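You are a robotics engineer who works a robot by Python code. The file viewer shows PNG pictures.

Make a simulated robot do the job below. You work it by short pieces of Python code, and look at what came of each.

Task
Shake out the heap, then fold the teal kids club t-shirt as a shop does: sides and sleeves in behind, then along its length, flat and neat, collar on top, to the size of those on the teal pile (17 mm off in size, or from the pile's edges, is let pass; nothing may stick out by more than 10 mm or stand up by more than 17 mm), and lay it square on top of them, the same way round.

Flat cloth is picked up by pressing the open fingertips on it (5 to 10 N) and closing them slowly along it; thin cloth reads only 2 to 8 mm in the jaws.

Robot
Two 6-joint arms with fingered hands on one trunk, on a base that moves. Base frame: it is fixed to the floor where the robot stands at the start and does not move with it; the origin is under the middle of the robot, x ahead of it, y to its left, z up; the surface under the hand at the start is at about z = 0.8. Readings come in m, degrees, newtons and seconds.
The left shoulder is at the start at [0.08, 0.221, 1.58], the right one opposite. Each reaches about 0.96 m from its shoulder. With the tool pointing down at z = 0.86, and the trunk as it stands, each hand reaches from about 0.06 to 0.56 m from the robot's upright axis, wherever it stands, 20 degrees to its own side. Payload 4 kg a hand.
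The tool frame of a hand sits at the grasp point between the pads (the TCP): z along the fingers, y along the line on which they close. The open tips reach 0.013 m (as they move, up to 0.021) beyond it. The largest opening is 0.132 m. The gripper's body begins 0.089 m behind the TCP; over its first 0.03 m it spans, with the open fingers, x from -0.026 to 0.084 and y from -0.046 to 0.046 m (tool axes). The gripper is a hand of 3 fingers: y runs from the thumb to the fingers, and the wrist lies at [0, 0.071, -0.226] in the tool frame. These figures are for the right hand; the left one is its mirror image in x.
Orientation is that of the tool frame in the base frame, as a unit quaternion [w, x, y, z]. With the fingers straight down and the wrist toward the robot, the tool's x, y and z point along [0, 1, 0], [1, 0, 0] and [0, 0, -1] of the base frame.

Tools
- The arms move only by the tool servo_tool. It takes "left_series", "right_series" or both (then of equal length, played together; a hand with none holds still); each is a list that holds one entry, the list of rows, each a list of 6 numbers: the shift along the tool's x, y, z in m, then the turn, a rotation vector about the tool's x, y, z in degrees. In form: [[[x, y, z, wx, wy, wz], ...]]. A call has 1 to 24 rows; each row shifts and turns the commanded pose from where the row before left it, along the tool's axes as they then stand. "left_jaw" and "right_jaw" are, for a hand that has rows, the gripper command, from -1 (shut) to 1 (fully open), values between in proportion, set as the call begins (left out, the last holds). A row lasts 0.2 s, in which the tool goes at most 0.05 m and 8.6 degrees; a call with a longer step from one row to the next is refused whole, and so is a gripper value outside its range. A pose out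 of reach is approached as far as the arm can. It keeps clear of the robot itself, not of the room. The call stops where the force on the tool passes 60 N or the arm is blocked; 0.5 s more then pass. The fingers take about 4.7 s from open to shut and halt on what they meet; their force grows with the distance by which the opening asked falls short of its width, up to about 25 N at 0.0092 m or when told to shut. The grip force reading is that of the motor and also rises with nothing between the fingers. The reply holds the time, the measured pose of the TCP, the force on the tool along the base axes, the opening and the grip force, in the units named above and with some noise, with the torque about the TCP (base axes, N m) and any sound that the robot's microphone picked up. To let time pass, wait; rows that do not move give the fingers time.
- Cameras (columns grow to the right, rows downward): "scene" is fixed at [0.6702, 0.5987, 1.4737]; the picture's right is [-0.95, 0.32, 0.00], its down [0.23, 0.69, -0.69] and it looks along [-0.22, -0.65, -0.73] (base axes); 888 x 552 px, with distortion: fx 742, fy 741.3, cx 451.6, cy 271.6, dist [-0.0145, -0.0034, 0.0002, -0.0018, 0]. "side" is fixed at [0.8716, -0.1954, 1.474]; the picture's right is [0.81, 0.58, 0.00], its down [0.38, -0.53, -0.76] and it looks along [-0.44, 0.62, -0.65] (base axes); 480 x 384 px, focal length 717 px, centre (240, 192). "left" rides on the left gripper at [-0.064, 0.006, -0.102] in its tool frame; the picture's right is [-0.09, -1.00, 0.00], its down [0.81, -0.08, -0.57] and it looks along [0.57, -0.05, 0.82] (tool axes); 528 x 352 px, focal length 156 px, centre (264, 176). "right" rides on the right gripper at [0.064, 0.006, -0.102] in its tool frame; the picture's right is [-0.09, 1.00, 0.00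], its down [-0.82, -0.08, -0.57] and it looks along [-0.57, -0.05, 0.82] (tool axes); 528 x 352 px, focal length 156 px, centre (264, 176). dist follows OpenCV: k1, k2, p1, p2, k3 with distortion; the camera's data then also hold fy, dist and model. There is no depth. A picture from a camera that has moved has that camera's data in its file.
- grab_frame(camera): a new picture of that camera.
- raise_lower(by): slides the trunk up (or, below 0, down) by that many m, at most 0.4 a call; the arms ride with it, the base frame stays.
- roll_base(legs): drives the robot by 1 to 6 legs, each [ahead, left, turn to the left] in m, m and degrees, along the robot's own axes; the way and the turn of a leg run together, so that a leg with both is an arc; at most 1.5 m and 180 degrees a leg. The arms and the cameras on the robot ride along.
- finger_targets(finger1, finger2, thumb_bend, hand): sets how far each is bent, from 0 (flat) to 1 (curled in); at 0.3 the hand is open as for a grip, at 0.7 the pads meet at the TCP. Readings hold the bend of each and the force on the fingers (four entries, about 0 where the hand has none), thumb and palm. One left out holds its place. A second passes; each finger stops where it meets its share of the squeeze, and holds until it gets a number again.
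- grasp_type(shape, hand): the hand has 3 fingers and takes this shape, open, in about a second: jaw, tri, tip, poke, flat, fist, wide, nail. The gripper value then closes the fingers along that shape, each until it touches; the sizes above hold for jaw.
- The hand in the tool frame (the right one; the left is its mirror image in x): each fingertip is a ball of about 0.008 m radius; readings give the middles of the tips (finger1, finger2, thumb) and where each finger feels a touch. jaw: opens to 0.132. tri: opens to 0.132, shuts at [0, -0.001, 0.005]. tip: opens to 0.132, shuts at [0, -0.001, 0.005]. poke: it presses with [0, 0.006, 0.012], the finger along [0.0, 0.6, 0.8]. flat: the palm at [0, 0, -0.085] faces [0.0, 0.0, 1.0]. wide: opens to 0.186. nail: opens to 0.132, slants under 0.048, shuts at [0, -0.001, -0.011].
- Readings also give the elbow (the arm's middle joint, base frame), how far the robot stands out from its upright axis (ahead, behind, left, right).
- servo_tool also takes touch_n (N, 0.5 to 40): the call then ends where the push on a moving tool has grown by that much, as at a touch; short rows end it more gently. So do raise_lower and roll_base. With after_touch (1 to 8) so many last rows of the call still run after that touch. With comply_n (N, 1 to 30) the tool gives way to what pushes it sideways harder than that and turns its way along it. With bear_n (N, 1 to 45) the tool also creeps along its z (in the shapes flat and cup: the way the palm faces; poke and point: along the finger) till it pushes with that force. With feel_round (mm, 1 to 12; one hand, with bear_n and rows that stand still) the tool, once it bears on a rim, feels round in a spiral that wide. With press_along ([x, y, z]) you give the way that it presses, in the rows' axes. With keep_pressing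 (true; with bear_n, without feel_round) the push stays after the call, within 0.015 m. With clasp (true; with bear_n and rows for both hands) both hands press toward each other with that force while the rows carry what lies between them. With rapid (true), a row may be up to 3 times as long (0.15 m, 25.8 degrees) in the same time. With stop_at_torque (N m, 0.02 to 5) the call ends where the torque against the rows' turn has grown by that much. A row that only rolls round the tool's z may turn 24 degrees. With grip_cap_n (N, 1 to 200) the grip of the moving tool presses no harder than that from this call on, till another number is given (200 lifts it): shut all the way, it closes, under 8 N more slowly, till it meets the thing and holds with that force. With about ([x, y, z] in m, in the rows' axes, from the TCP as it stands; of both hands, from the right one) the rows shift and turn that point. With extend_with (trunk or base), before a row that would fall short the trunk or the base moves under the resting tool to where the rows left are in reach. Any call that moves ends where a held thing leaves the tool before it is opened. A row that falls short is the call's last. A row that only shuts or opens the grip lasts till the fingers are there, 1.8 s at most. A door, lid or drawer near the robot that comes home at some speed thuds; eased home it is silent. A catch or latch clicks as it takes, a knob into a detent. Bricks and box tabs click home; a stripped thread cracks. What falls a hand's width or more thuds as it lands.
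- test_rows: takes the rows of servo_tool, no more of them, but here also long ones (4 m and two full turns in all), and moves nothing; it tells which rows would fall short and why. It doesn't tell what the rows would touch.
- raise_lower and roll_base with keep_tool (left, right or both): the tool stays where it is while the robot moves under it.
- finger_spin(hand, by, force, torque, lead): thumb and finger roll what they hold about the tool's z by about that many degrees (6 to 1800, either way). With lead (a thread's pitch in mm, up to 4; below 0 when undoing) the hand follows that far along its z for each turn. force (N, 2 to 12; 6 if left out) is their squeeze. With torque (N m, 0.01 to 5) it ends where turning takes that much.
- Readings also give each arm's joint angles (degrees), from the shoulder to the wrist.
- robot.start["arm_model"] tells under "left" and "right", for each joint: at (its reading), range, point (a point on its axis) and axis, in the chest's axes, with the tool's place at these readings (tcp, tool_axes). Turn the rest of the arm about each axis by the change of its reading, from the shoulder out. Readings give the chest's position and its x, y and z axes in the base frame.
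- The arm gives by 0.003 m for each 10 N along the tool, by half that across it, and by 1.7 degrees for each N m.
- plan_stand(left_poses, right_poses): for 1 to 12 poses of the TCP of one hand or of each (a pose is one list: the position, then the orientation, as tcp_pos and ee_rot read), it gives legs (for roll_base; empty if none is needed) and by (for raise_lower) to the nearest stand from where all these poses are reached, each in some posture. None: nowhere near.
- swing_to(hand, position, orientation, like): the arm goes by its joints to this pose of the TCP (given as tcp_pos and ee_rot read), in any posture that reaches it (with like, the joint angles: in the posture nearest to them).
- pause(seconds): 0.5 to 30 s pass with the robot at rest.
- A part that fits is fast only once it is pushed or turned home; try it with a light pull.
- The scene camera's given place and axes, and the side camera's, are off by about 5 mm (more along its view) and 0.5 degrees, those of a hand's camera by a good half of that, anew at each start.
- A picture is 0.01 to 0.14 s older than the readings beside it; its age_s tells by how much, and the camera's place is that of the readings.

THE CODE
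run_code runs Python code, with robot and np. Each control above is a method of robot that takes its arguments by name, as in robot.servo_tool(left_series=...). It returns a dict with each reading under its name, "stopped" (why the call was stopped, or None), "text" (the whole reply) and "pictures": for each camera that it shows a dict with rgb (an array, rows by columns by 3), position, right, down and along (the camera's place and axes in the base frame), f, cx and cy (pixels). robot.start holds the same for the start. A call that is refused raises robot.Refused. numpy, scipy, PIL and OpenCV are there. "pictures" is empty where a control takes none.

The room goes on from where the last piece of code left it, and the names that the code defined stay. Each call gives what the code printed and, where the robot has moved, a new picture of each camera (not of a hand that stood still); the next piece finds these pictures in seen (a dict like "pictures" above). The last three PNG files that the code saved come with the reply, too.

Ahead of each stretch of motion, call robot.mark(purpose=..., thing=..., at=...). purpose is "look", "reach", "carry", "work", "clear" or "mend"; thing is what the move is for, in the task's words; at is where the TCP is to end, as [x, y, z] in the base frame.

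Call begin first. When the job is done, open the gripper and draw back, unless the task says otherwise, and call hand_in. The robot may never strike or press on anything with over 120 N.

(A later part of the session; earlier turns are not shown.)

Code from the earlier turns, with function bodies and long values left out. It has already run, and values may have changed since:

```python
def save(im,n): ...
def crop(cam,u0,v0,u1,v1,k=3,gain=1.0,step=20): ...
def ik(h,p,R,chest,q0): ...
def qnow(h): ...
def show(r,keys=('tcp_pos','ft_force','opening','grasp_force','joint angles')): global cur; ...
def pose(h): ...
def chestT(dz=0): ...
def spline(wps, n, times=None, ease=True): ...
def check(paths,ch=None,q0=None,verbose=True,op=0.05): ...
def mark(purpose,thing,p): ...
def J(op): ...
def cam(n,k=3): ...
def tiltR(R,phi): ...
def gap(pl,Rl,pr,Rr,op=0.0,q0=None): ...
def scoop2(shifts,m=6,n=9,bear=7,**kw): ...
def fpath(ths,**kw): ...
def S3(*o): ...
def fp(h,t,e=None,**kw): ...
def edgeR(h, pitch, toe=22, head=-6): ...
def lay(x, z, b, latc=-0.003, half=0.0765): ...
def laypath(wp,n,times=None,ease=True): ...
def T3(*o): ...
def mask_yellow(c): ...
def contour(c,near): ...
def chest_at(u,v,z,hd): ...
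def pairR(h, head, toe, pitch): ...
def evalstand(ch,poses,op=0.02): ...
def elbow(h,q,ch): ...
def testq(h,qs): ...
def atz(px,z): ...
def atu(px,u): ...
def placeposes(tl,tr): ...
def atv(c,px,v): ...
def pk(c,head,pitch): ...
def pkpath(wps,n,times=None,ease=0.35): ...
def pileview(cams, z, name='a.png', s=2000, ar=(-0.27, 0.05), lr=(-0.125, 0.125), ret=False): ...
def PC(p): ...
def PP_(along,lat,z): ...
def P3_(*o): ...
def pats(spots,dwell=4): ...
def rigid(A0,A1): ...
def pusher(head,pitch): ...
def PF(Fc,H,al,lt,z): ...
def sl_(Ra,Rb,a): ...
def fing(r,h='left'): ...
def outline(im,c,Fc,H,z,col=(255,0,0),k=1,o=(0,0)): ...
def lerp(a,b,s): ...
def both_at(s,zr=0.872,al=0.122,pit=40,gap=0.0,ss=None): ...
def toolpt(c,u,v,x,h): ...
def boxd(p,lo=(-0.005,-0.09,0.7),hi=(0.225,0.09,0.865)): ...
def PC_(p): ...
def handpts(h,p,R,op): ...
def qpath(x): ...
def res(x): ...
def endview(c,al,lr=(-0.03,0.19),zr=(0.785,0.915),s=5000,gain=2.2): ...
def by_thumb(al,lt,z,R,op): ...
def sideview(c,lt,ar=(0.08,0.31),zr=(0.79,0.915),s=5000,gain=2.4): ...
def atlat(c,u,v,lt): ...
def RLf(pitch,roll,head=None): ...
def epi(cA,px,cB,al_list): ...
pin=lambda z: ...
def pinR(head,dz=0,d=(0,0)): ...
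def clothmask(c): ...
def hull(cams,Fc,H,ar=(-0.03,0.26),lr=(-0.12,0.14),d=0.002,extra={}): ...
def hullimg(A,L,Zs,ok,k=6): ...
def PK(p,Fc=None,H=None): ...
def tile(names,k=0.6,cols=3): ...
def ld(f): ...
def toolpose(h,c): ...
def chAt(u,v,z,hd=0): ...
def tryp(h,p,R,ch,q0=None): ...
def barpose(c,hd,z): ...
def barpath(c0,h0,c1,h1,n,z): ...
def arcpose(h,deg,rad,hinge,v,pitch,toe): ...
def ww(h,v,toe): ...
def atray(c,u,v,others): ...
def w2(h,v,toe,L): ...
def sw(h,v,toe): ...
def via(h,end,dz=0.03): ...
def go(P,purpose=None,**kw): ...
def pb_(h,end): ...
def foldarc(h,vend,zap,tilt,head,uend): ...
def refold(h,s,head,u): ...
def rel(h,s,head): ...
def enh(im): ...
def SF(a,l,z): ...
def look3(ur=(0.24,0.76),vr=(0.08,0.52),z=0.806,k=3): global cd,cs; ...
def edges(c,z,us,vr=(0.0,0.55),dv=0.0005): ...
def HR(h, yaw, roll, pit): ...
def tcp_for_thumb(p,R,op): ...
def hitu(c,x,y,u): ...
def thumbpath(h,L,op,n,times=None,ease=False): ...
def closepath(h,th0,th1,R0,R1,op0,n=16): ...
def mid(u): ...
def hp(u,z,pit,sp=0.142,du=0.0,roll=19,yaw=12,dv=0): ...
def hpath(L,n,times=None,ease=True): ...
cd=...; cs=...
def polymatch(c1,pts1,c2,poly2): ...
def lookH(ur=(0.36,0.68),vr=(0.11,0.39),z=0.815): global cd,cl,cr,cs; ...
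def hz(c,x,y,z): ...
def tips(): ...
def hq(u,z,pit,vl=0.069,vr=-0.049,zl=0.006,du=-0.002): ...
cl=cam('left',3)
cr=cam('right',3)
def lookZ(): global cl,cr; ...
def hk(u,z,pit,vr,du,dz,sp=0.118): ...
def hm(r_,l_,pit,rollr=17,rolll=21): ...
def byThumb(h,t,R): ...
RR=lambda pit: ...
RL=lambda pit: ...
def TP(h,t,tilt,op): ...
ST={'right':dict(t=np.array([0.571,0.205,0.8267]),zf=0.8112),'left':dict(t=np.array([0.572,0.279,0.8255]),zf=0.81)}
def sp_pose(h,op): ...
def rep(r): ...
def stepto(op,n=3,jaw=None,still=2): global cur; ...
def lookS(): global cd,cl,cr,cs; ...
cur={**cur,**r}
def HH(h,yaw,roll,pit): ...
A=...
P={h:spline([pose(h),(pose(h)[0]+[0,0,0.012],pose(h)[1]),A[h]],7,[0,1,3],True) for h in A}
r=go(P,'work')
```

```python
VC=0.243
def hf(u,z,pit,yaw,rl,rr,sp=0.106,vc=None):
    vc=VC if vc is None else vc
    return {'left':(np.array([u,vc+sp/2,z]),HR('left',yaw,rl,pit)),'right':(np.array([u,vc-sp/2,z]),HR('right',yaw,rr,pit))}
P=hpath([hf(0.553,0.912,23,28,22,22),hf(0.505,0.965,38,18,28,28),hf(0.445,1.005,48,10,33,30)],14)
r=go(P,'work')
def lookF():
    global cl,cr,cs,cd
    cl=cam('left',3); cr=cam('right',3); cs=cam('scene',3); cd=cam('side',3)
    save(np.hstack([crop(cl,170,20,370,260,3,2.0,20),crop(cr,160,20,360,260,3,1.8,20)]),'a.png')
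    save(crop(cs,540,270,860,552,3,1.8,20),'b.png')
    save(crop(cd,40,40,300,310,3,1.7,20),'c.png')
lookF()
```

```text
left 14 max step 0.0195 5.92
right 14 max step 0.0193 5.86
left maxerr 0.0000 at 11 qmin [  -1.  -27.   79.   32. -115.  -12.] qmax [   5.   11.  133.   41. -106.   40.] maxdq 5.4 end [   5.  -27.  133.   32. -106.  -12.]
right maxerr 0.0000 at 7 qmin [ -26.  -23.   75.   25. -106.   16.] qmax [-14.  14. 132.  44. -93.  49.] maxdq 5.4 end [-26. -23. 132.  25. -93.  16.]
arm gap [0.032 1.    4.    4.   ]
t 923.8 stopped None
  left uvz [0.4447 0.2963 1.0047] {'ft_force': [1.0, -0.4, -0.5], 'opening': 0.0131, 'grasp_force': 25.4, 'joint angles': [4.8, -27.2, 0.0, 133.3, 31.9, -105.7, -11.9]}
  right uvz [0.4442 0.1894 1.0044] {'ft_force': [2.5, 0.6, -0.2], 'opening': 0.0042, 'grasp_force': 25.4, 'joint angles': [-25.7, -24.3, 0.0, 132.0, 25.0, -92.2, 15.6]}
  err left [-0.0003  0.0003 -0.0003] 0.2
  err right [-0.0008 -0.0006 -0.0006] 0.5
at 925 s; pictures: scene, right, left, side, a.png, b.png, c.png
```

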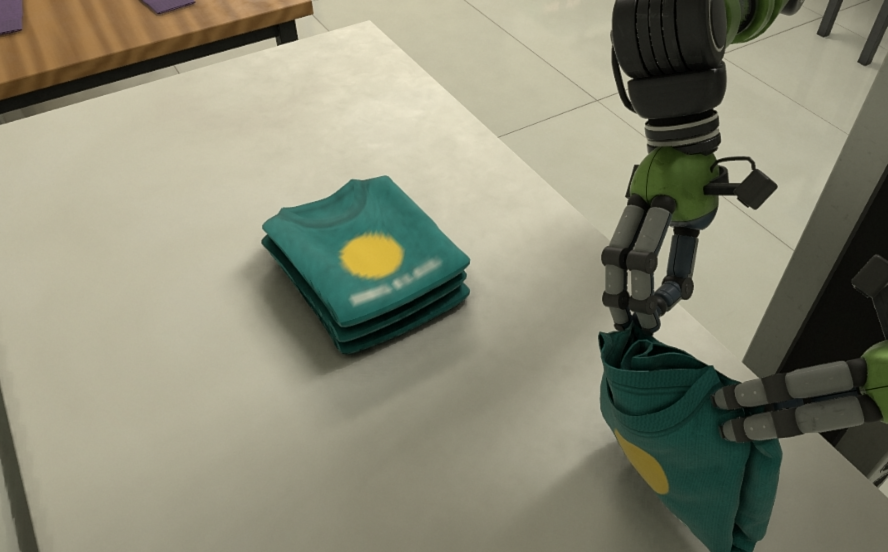

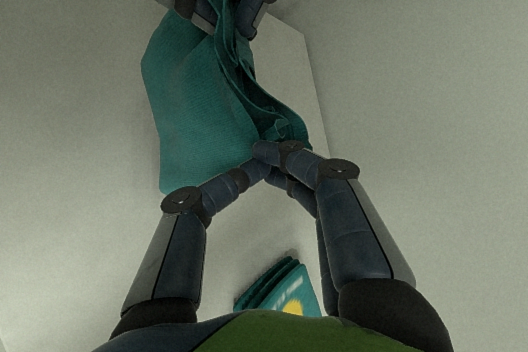

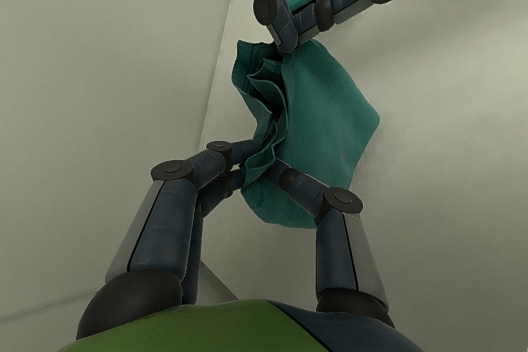

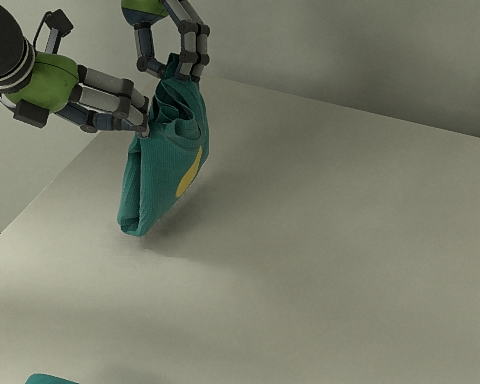

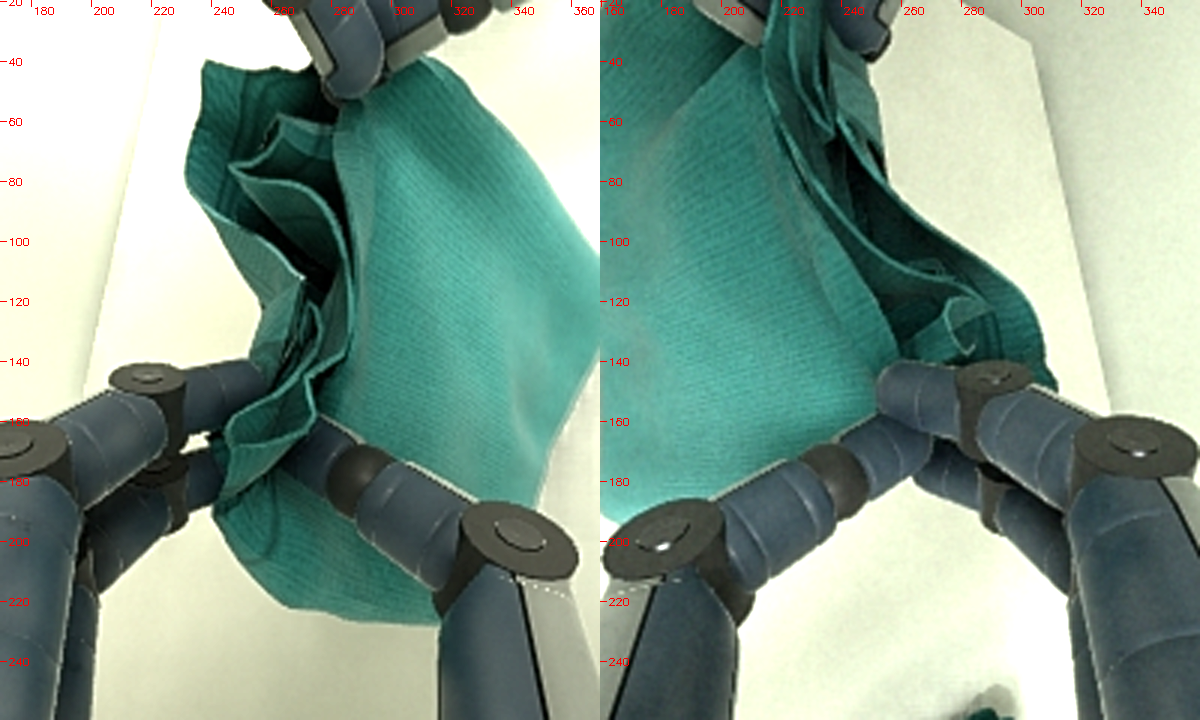

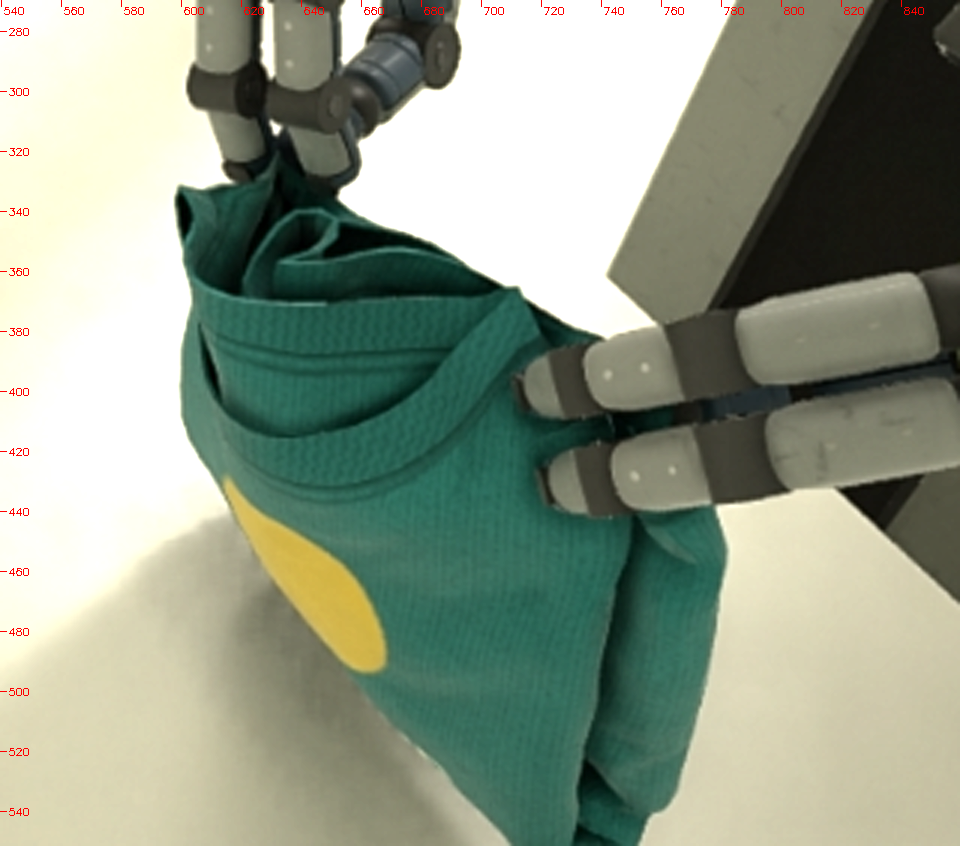

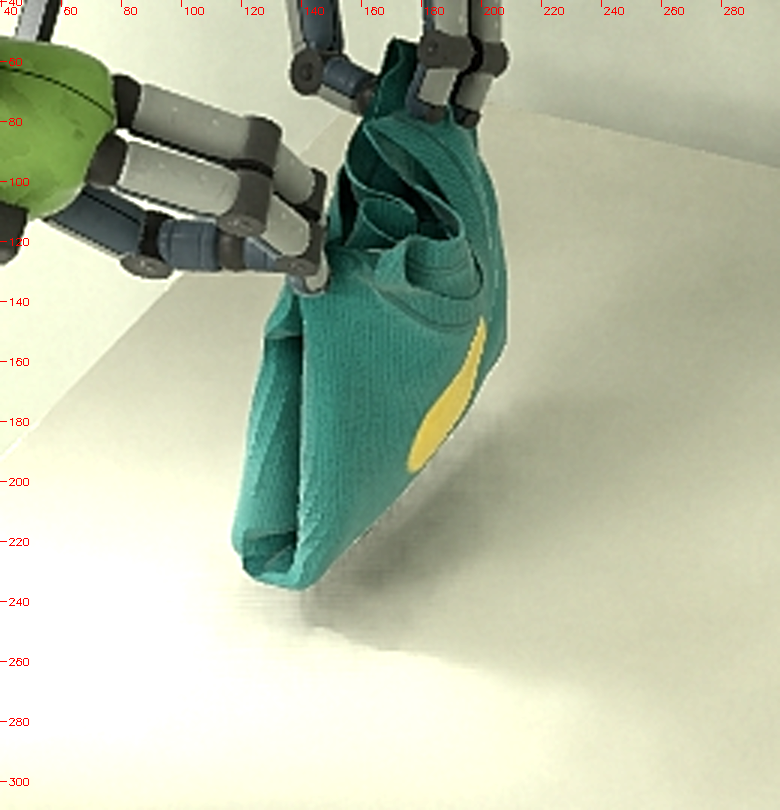

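```python
P=hpath([hf(0.415,0.992,53,8,35,29),hf(0.385,0.968,57,6,37,28,sp=0.108)],5)
r=go(P,'work')
lookF()
ch=chAt(-0.23,0.195,1.47,-0.9)
q0={h:ik(h,*pose(h),ch,qnow(h))[0] for h in ('left','right')}
L=[hf(0.33,0.925,64,4,40,25,0.11),hf(0.27,0.87,72,2,43,20,0.112),hf(0.224,0.822,82,0,45,16,0.114)]
check({h:[pose(h)]+[w[h] for w in L] for h in q0},ch,q0,op=0.01)
```

```text
left 5 max step 0.0183 3.3
right 5 max step 0.0183 2.96
left maxerr 0.0000 at 4 qmin [   6.  -40.  130.   31. -103.  -36.] qmax [ 12. -29. 133.  32. -88. -15.] maxdq 6.4 end [ 12. -40. 130.  32. -88. -36.]
right maxerr 0.0000 at 0 qmin [-44. -36. 130.  11. -89.  16.] qmax [-28. -26. 132.  23. -69.  24.] maxdq 6.3 end [-44. -36. 130.  11. -69.  24.]
arm gap [0.065 0.    4.    4.   ]
left hand would fall short: row 5 (row 5: the arm would meet the robot's body; short by 0.012 m and 2.0 degrees; the last pose is in reach with the trunk moved by 0.1 m; with extend_with the robot looks for a place from which the rows are in reach)
left fingertips at the last pose, as now bent (base frame): [[0.319, 0.362, 0.98], [0.325, 0.383, 0.97], [0.31, 0.37, 0.963]]
right fingertips at the last pose, as now bent (base frame): [[0.333, 0.277, 0.972], [0.349, 0.26, 0.967], [0.335, 0.266, 0.966]]
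left maxerr 0.0000 at 0 qmin [   3.  -15.   79.   31. -103.  -82.] qmax [ 12.  20.  94.  51. -52. -11.] maxdq 27.2 end [ 12. -15.  79.  51. -52. -82.]
right maxerr 0.0000 at 1 qmin [-42. -15.  81. -32. -95.  -1.] qmax [-11.  22.  97.  28. -29.  49.] maxdq 36.9 end [-42. -15.  81. -32. -29.  49.]
arm gap [0.064 3.    4.    4.   ]
at 925 s; pictures: scene, side, a.png, b.png, c.png
```

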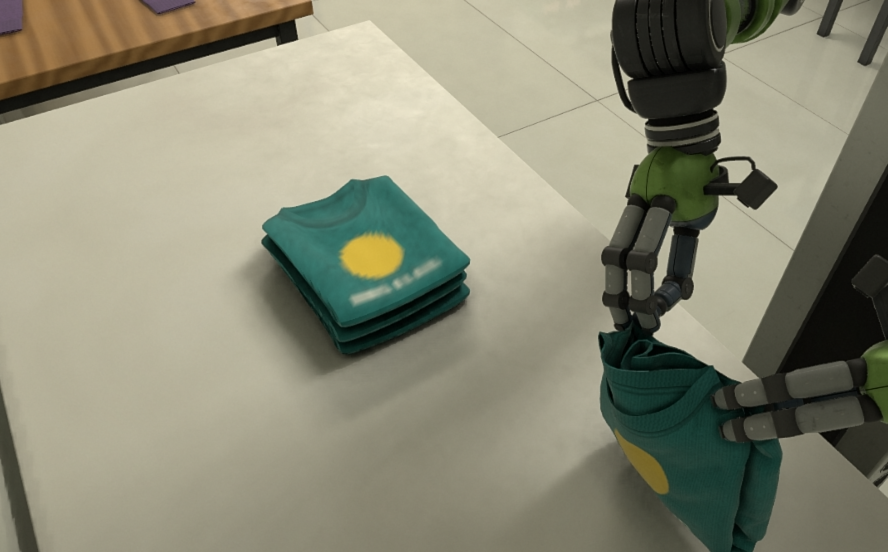

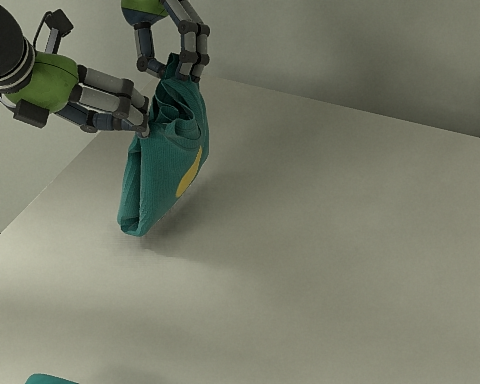

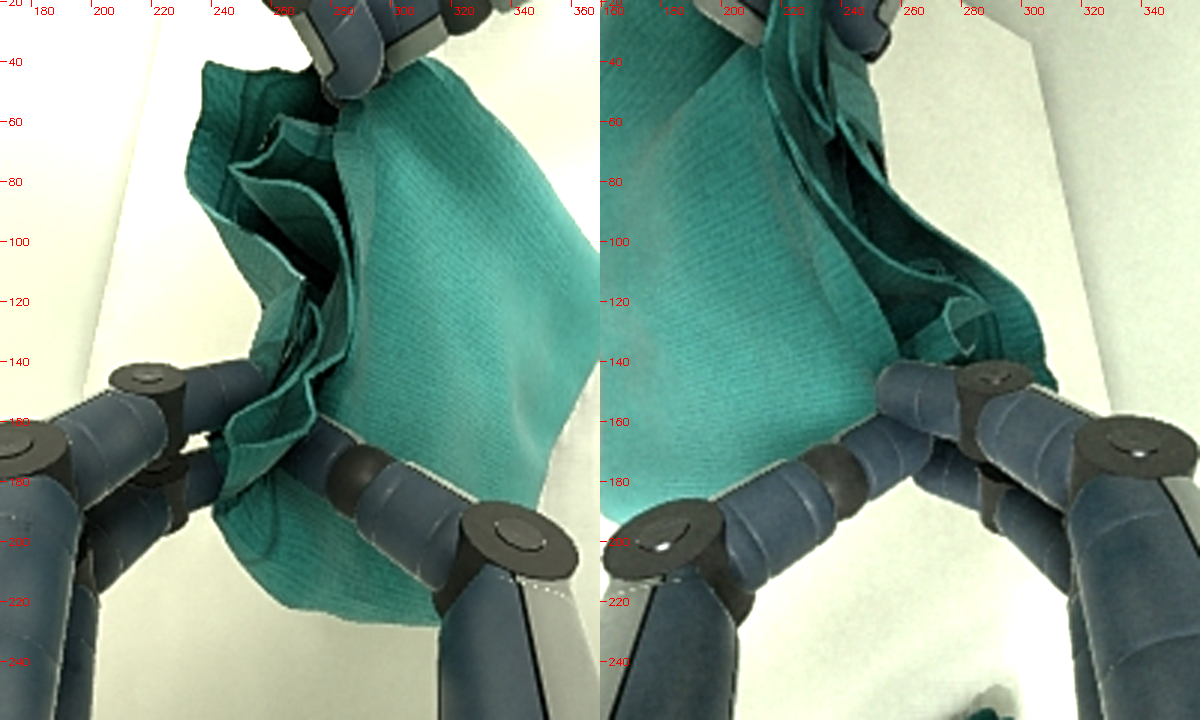

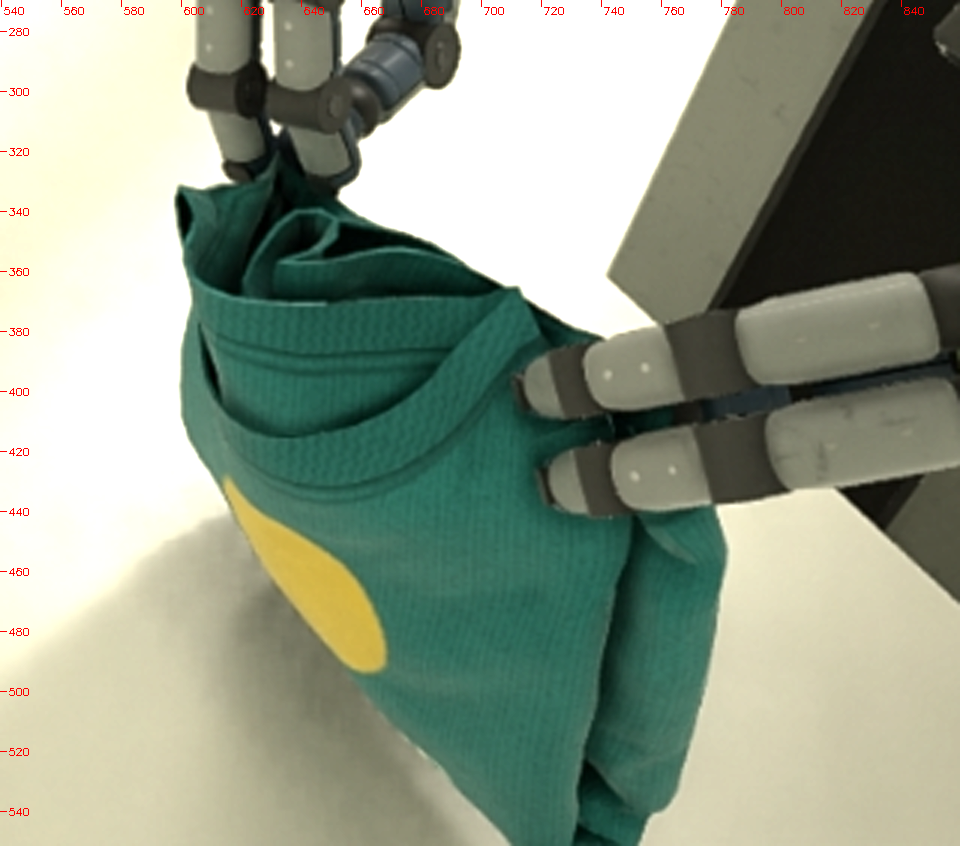

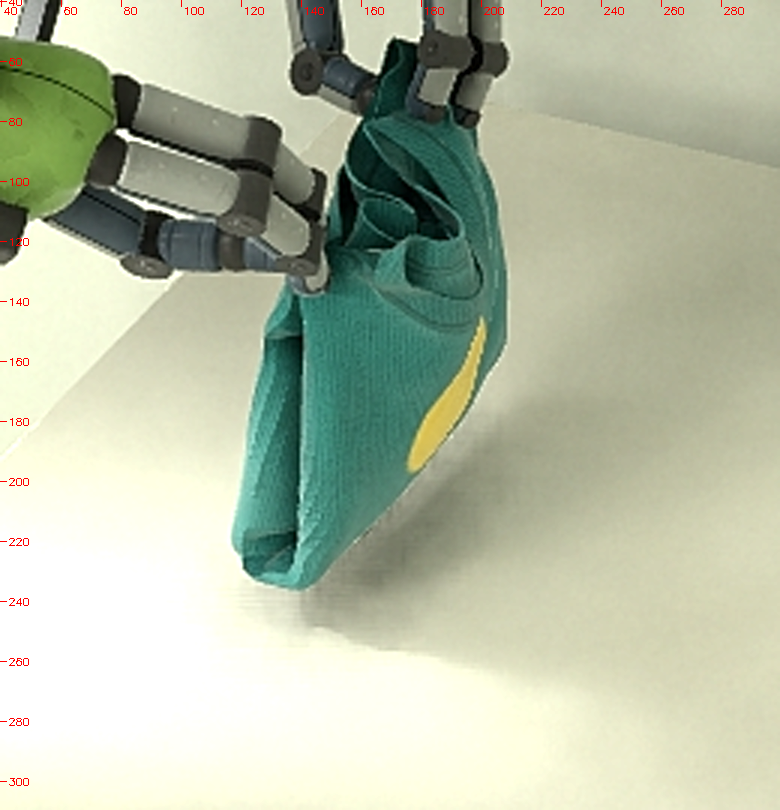

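```python
P=hpath([hf(0.423,0.993,51,9,34,29),hf(0.402,0.974,53,8,35,29,sp=0.107)],4)
r=go(P,'work')
if r is not None:
    r=robot.roll_base(legs=[[-0.31,0,0]],keep_tool='both'); show(r); print(r['text'][:300]); print(chestT())
lookF()
```

```text
left 4 max step 0.0161 2.4
right 4 max step 0.0159 2.16
left maxerr 0.0000 at 3 qmin [   5.  -36.  131.   31. -103.  -26.] qmax [  8. -29. 133.  32. -94. -15.] maxdq 4.6 end [  8. -36. 131.  31. -94. -26.]
right maxerr 0.0000 at 3 qmin [-35. -32. 131.  18. -90.  16.] qmax [-28. -26. 132.  23. -77.  18.] maxdq 4.8 end [-35. -32. 131.  18. -77.  18.]
arm gap [0.064 1.    4.    4.   ]
t 926.7 stopped None
  left uvz [0.4026 0.2964 0.9739] {'ft_force': [1.6, -0.4, -0.4], 'opening': 0.0131, 'grasp_force': 24.8, 'joint angles': [8.3, -37.2, 0.0, 131.4, 31.5, -93.0, -26.2]}
  right uvz [0.4018 0.1893 0.9734] {'ft_force': [2.9, 1.0, 0.1], 'opening': 0.0042, 'grasp_force': 24.8, 'joint angles': [-35.7, -33.1, 0.0, 131.0, 18.1, -76.9, 18.5]}
  err left [ 0.0006 -0.0001 -0.0001] 0.3
  err right [-0.0002 -0.0002 -0.0006] 0.3
t 933.3 stopped None
  left uvz [0.412  0.2971 0.9734] {'ft_force': [0.9, 0.0, -0.6], 'opening': 0.0131, 'grasp_force': 24.8, 'joint angles': [2.8, 11.5, 0.0, 89.2, 31.4, -95.9, -18.5]}
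  right uvz [0.4117 0.1899 0.9722] {'ft_force': [2.3, 0.7, -0.2], 'opening': 0.0042, 'grasp_force': 25.6, 'joint angles': [-12.6, 12.2, 0.0, 89.7, 24.6, -88.9, -1.4]}
time: 933.3
left_tcp_pos: [0.3399, 0.3775, 0.9734]
left_ee_rot: [0.489, 0.599, 0.622, 0.127]
left_ft_force: [0.9, 0.0, -0.6]
left_moment: [-0.07, 0.06, 0.02]
left_opening: 0.0131
left_grasp_force: 24.8
left_shape: jaw
left_bend: [0.7, 0.7, 0.68]
left_finger forces: [0.0, 0.0, 0.1, 0.0, 0.0, 0.0]
lef
(array([-0.2244978 ,  0.19719543,  1.4713    ]), array([[ 0.99992118,  0.00880704,  0.00280808],
       [-0.00880704,  0.99992118,  0.00021136],
       [-0.0028    , -0.0003    ,  1.        ]]))
at 933 s; pictures: scene, right, left, side, a.png, b.png, c.png
```

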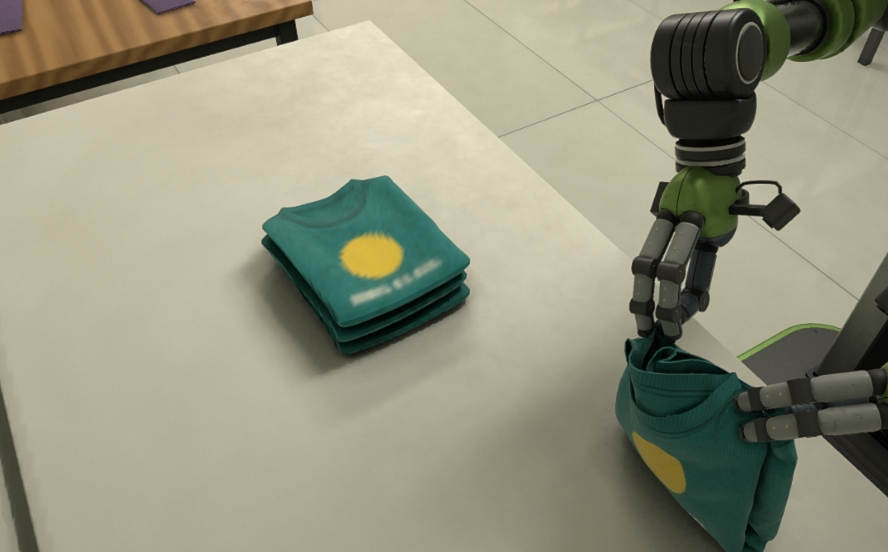

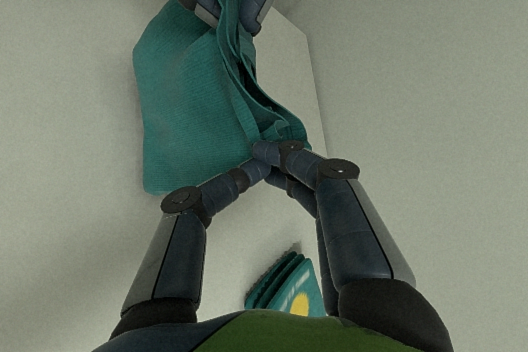

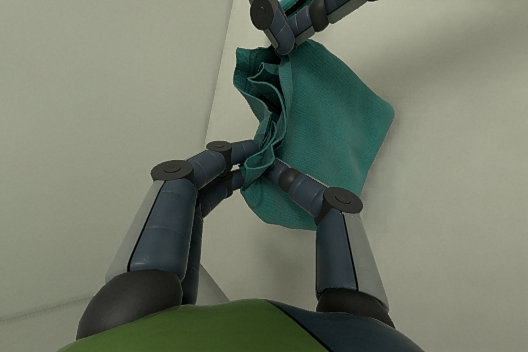

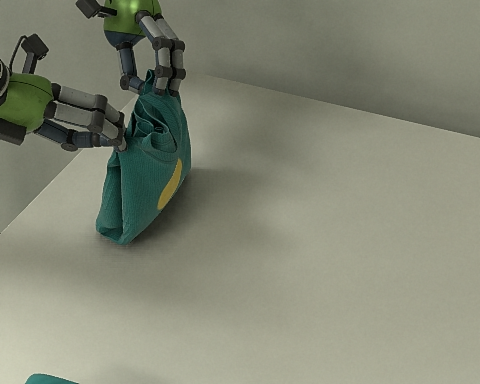

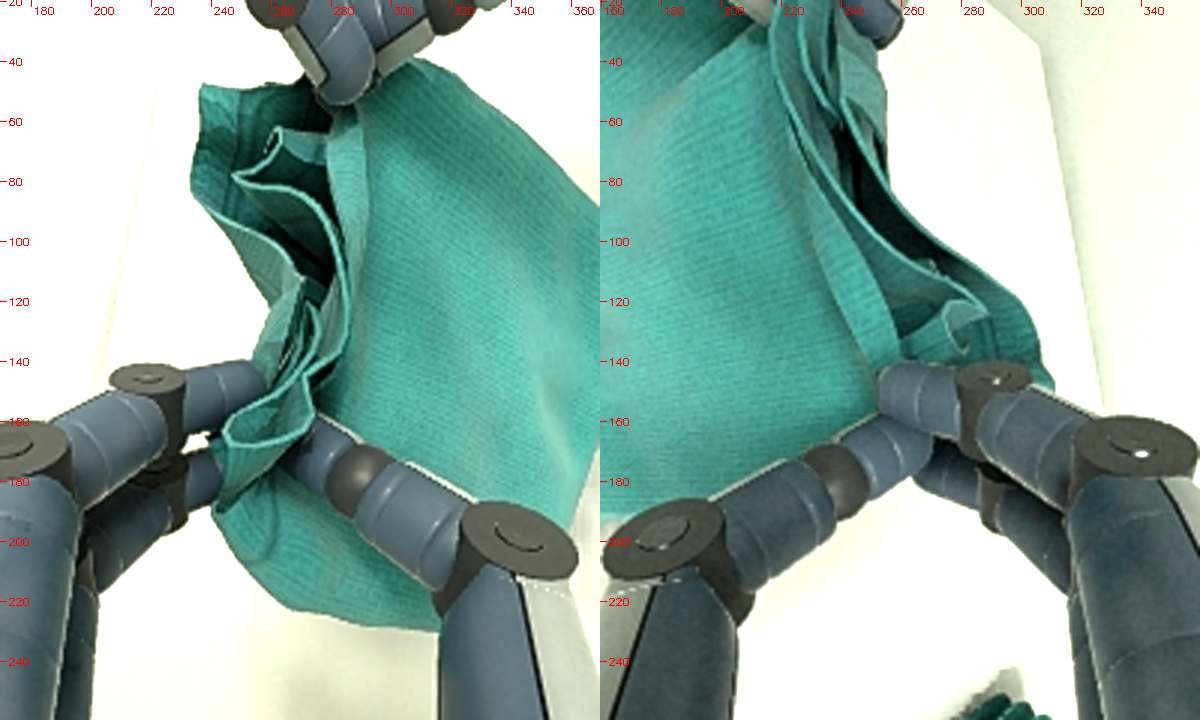

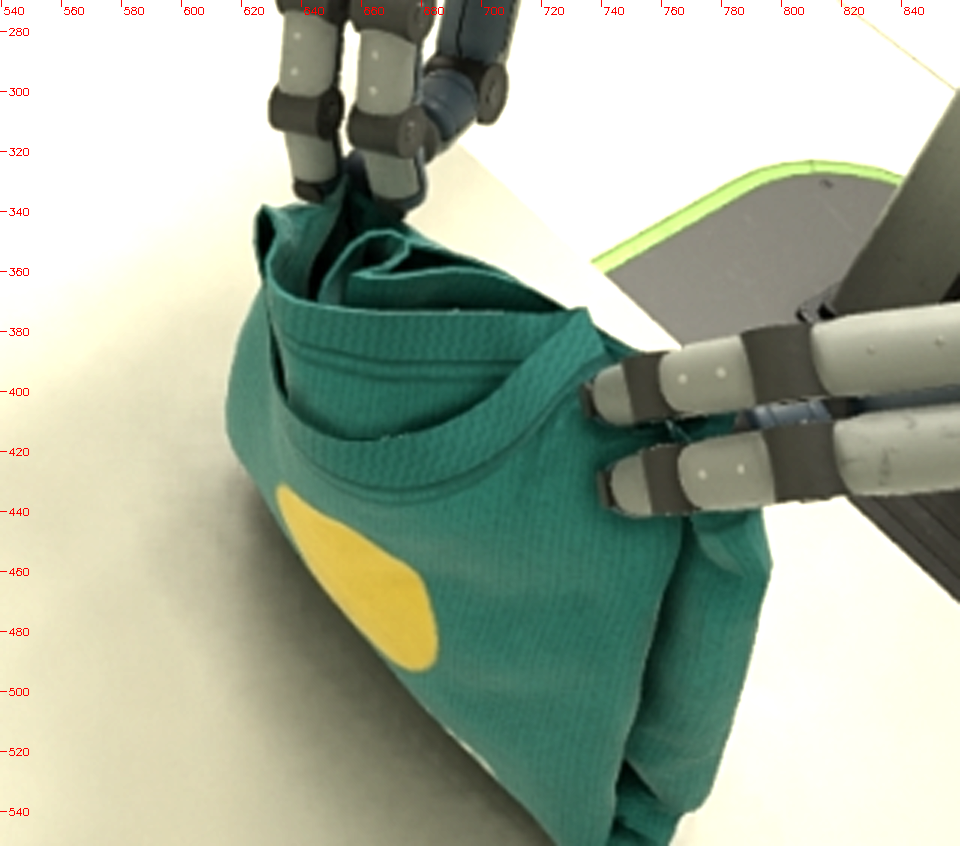

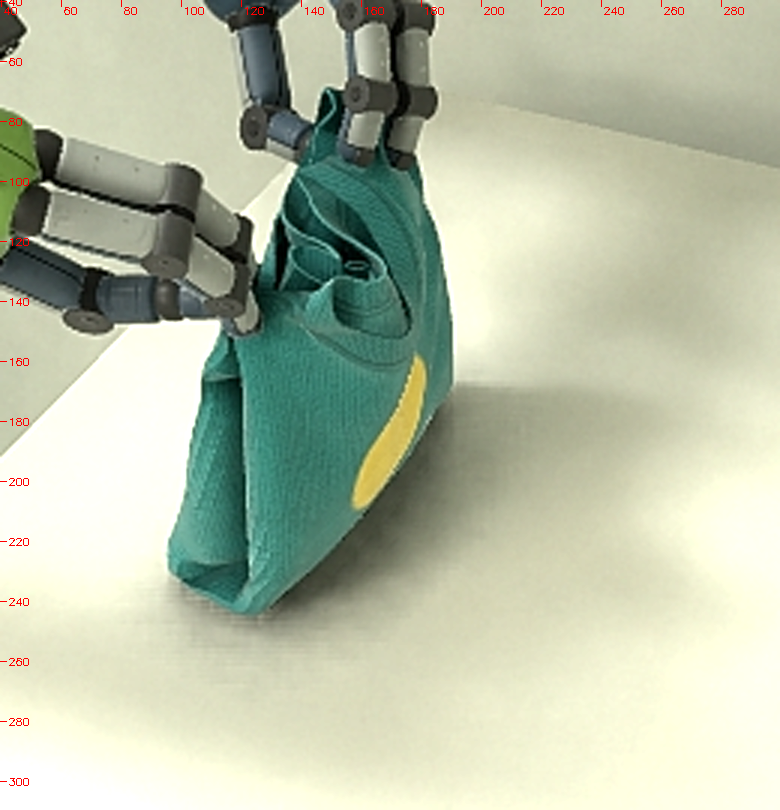

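```python
L=[hf(0.362,0.972,58,6,37,27,0.108),hf(0.305,0.942,65,4,40,25,0.110),hf(0.262,0.893,72,2,42,22,0.112),hf(0.238,0.848,78,1,44,20,0.114)]
P=hpath(L,14)
r=go(P,'work')
def lookE():
    global cl,cr,cs,cd
    cl=cam('left',3); cr=cam('right',3); cs=cam('scene',3); cd=cam('side',3)
    save(np.hstack([crop(cl,120,0,420,260,2,2.0,20),crop(cr,110,0,410,260,2,1.8,20)]),'a.png')
    save(crop(cs,560,280,888,552,3,1.7,20),'b.png')
    save(crop(cd,0,90,220,290,5,1.6,20),'c.png')
lookE()
```

```text
left 14 max step 0.0223 3.04
right 14 max step 0.0224 2.89
left maxerr 0.0000 at 8 qmin [  3. -16.  86.  31. -95. -70.] qmax [ 10.  10. 101.  45. -58. -20.] maxdq 5.2 end [ 10. -16.  86.  45. -58. -70.]
right maxerr 0.0000 at 13 qmin [-34. -17.  90.  -9. -88.  -1.] qmax [-13.  10. 105.  24. -34.  22.] maxdq 6.4 end [-34. -17.  90.  -9. -34.  22.]
arm gap [0.066 3.    4.    4.   ]
t 937.5 stopped None
  left uvz [0.2365 0.2993 0.8488] {'ft_force': [1.7, -0.3, -0.6], 'opening': 0.013, 'grasp_force': 24.8, 'joint angles': [9.8, -16.3, 0.0, 87.2, 44.6, -57.6, -69.2]}
  right uvz [0.2365 0.1855 0.8487] {'ft_force': [2.5, 0.9, -0.2], 'opening': 0.0042, 'grasp_force': 24.6, 'joint angles': [-34.5, -18.0, 0.0, 90.3, -9.2, -34.1, 22.0]}
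  err left [-0.0015 -0.0007  0.0008] 0.4
  err right [-0.0015 -0.0005  0.0007] 0.3
at 937 s; pictures: scene, right, left, side, a.png, b.png, c.png
```

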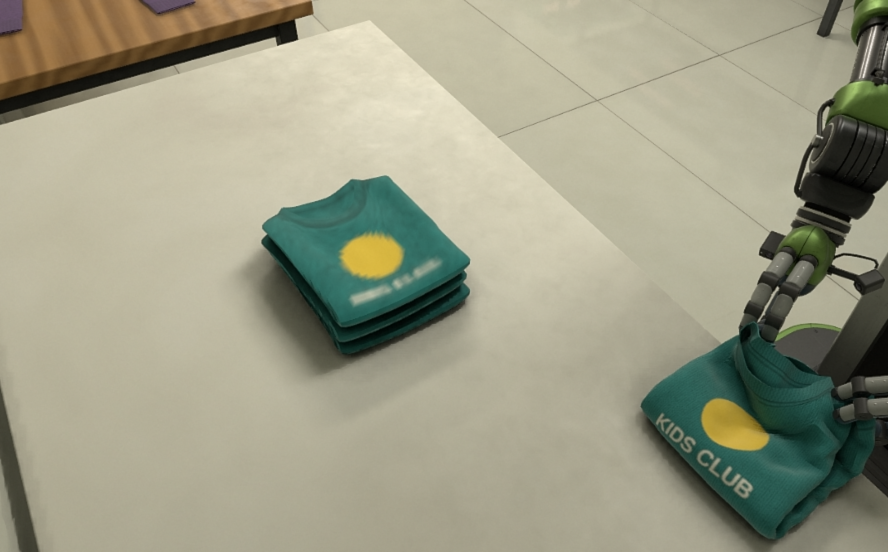

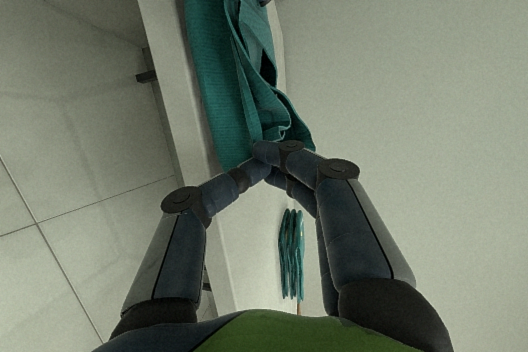

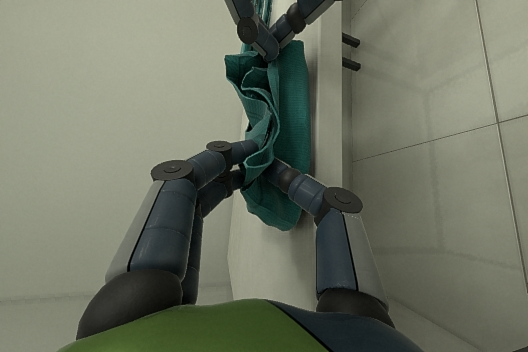

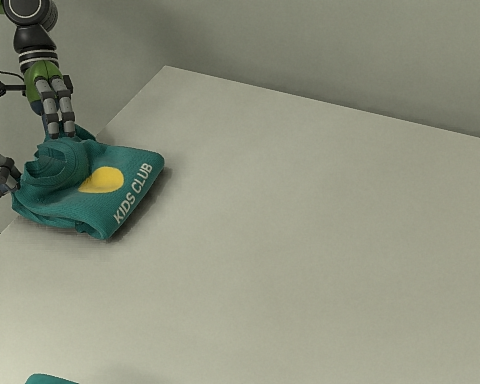

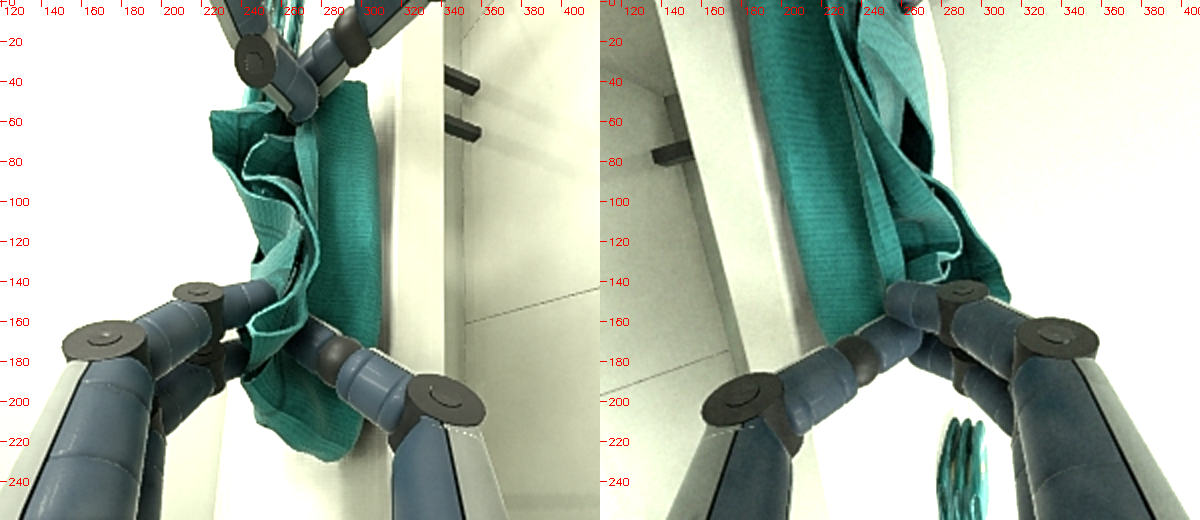

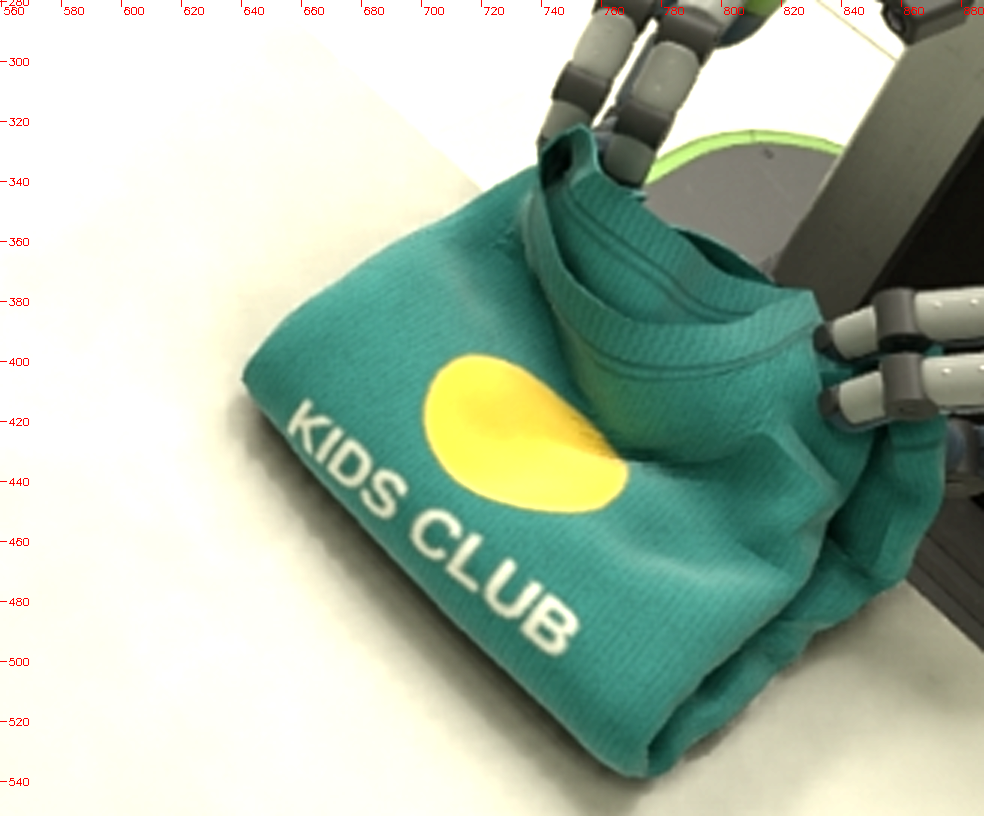

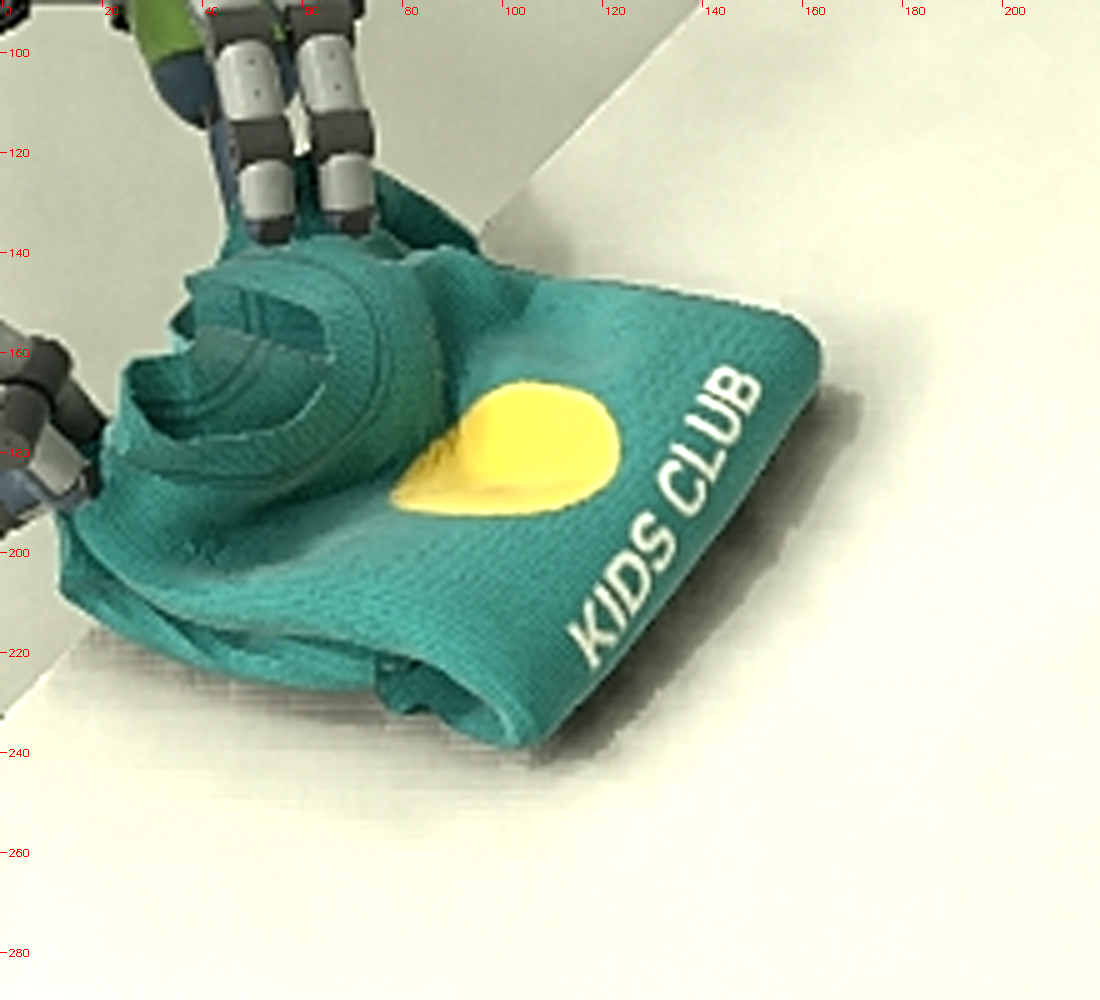

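```python
A=hf(0.224,0.816,86,0,45,16,0.116)
P=hpath([A],5)
r=go(P,'work')
P={}
for h in A:
    p,R=pose(h); P[h]=[(p+R[:,1]*min(0.0028*(i+1),0.019),R) for i in range(8)]
r=go(P,'clear',left_jaw=J(0.05),right_jaw=J(0.045))
lookE(); tips()
```

```text
left 5 max step 0.0093 2.33
right 5 max step 0.0093 2.52
left maxerr 0.0000 at 2 qmin [ 10. -16.  75.  46. -56. -90.] qmax [ 12. -14.  85.  57. -48. -72.] maxdq 5.6 end [ 12. -14.  75.  57. -48. -90.]
right maxerr 0.0000 at 4 qmin [-42. -17.  76. -46. -32.  25.] qmax [-35. -15.  88. -12. -25.  62.] maxdq 11.0 end [-42. -15.  76. -46. -25.  62.]
arm gap [0.066 4.    4.    4.   ]
t 939.0 stopped None
  left uvz [0.2244 0.3015 0.8165] {'ft_force': [2.3, -0.6, 0.2], 'opening': 0.013, 'grasp_force': 25.3, 'joint angles': [12.1, -14.8, 0.0, 75.4, 57.2, -48.7, -90.3]}
  right uvz [0.2239 0.1852 0.8166] {'ft_force': [2.7, 1.3, 0.4], 'opening': 0.0042, 'grasp_force': 25.2, 'joint angles': [-43.2, -15.2, 0.0, 76.5, -47.4, -25.5, 64.8]}
  err left [0.0004 0.0005 0.0005] 0.3
  err right [-0.0001  0.0002  0.0006] 0.6
left 8 max step 0.0028 0.0
right 8 max step 0.0028 0.0
left maxerr 0.0000 at 2 qmin [ 12. -16.  75.  55. -51. -90.] qmax [ 12. -14.  80.  57. -49. -86.] maxdq 0.8 end [ 12. -16.  80.  55. -51. -86.]
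right maxerr 0.0000 at 1 qmin [-43. -16.  77. -46. -28.  58.] qmax [-43. -15.  81. -42. -26.  63.] maxdq 1.8 end [-43. -16.  81. -42. -28.  58.]
arm gap [0.066 0.    4.    4.   ]
t 941.0 stopped None
  left uvz [0.2257 0.301  0.8351] {'ft_force': [1.8, 0.2, -0.9], 'opening': 0.0514, 'grasp_force': 0.0, 'joint angles': [12.2, -16.1, 0.0, 79.9, 55.4, -50.9, -87.5]}
  right uvz [0.2255 0.1848 0.834 ] {'ft_force': [2.8, 0.7, -0.7], 'opening': 0.0445, 'grasp_force': 0.0, 'joint angles': [-42.8, -16.7, 0.0, 81.2, -42.4, -27.6, 59.0]}
  err left [-0.0001 -0.0006 -0.0003] 0.5
  err right [ 0.0003 -0.0003 -0.0016] 0.2
left [[0.2229, 0.2895, 0.8689], [0.2394, 0.306, 0.8675], [0.2268, 0.2983, 0.8015]] [0.1, 0.0, 0.0, 0.0, 0.1, 0.0]
right [[0.229, 0.1976, 0.8633], [0.2366, 0.1752, 0.8637], [0.2274, 0.1857, 0.8021]] [0.0, 0.1, 0.0, 0.0, 0.0, 0.0]
at 941 s; pictures: scene, right, left, side, a.png, b.png, c.png
```

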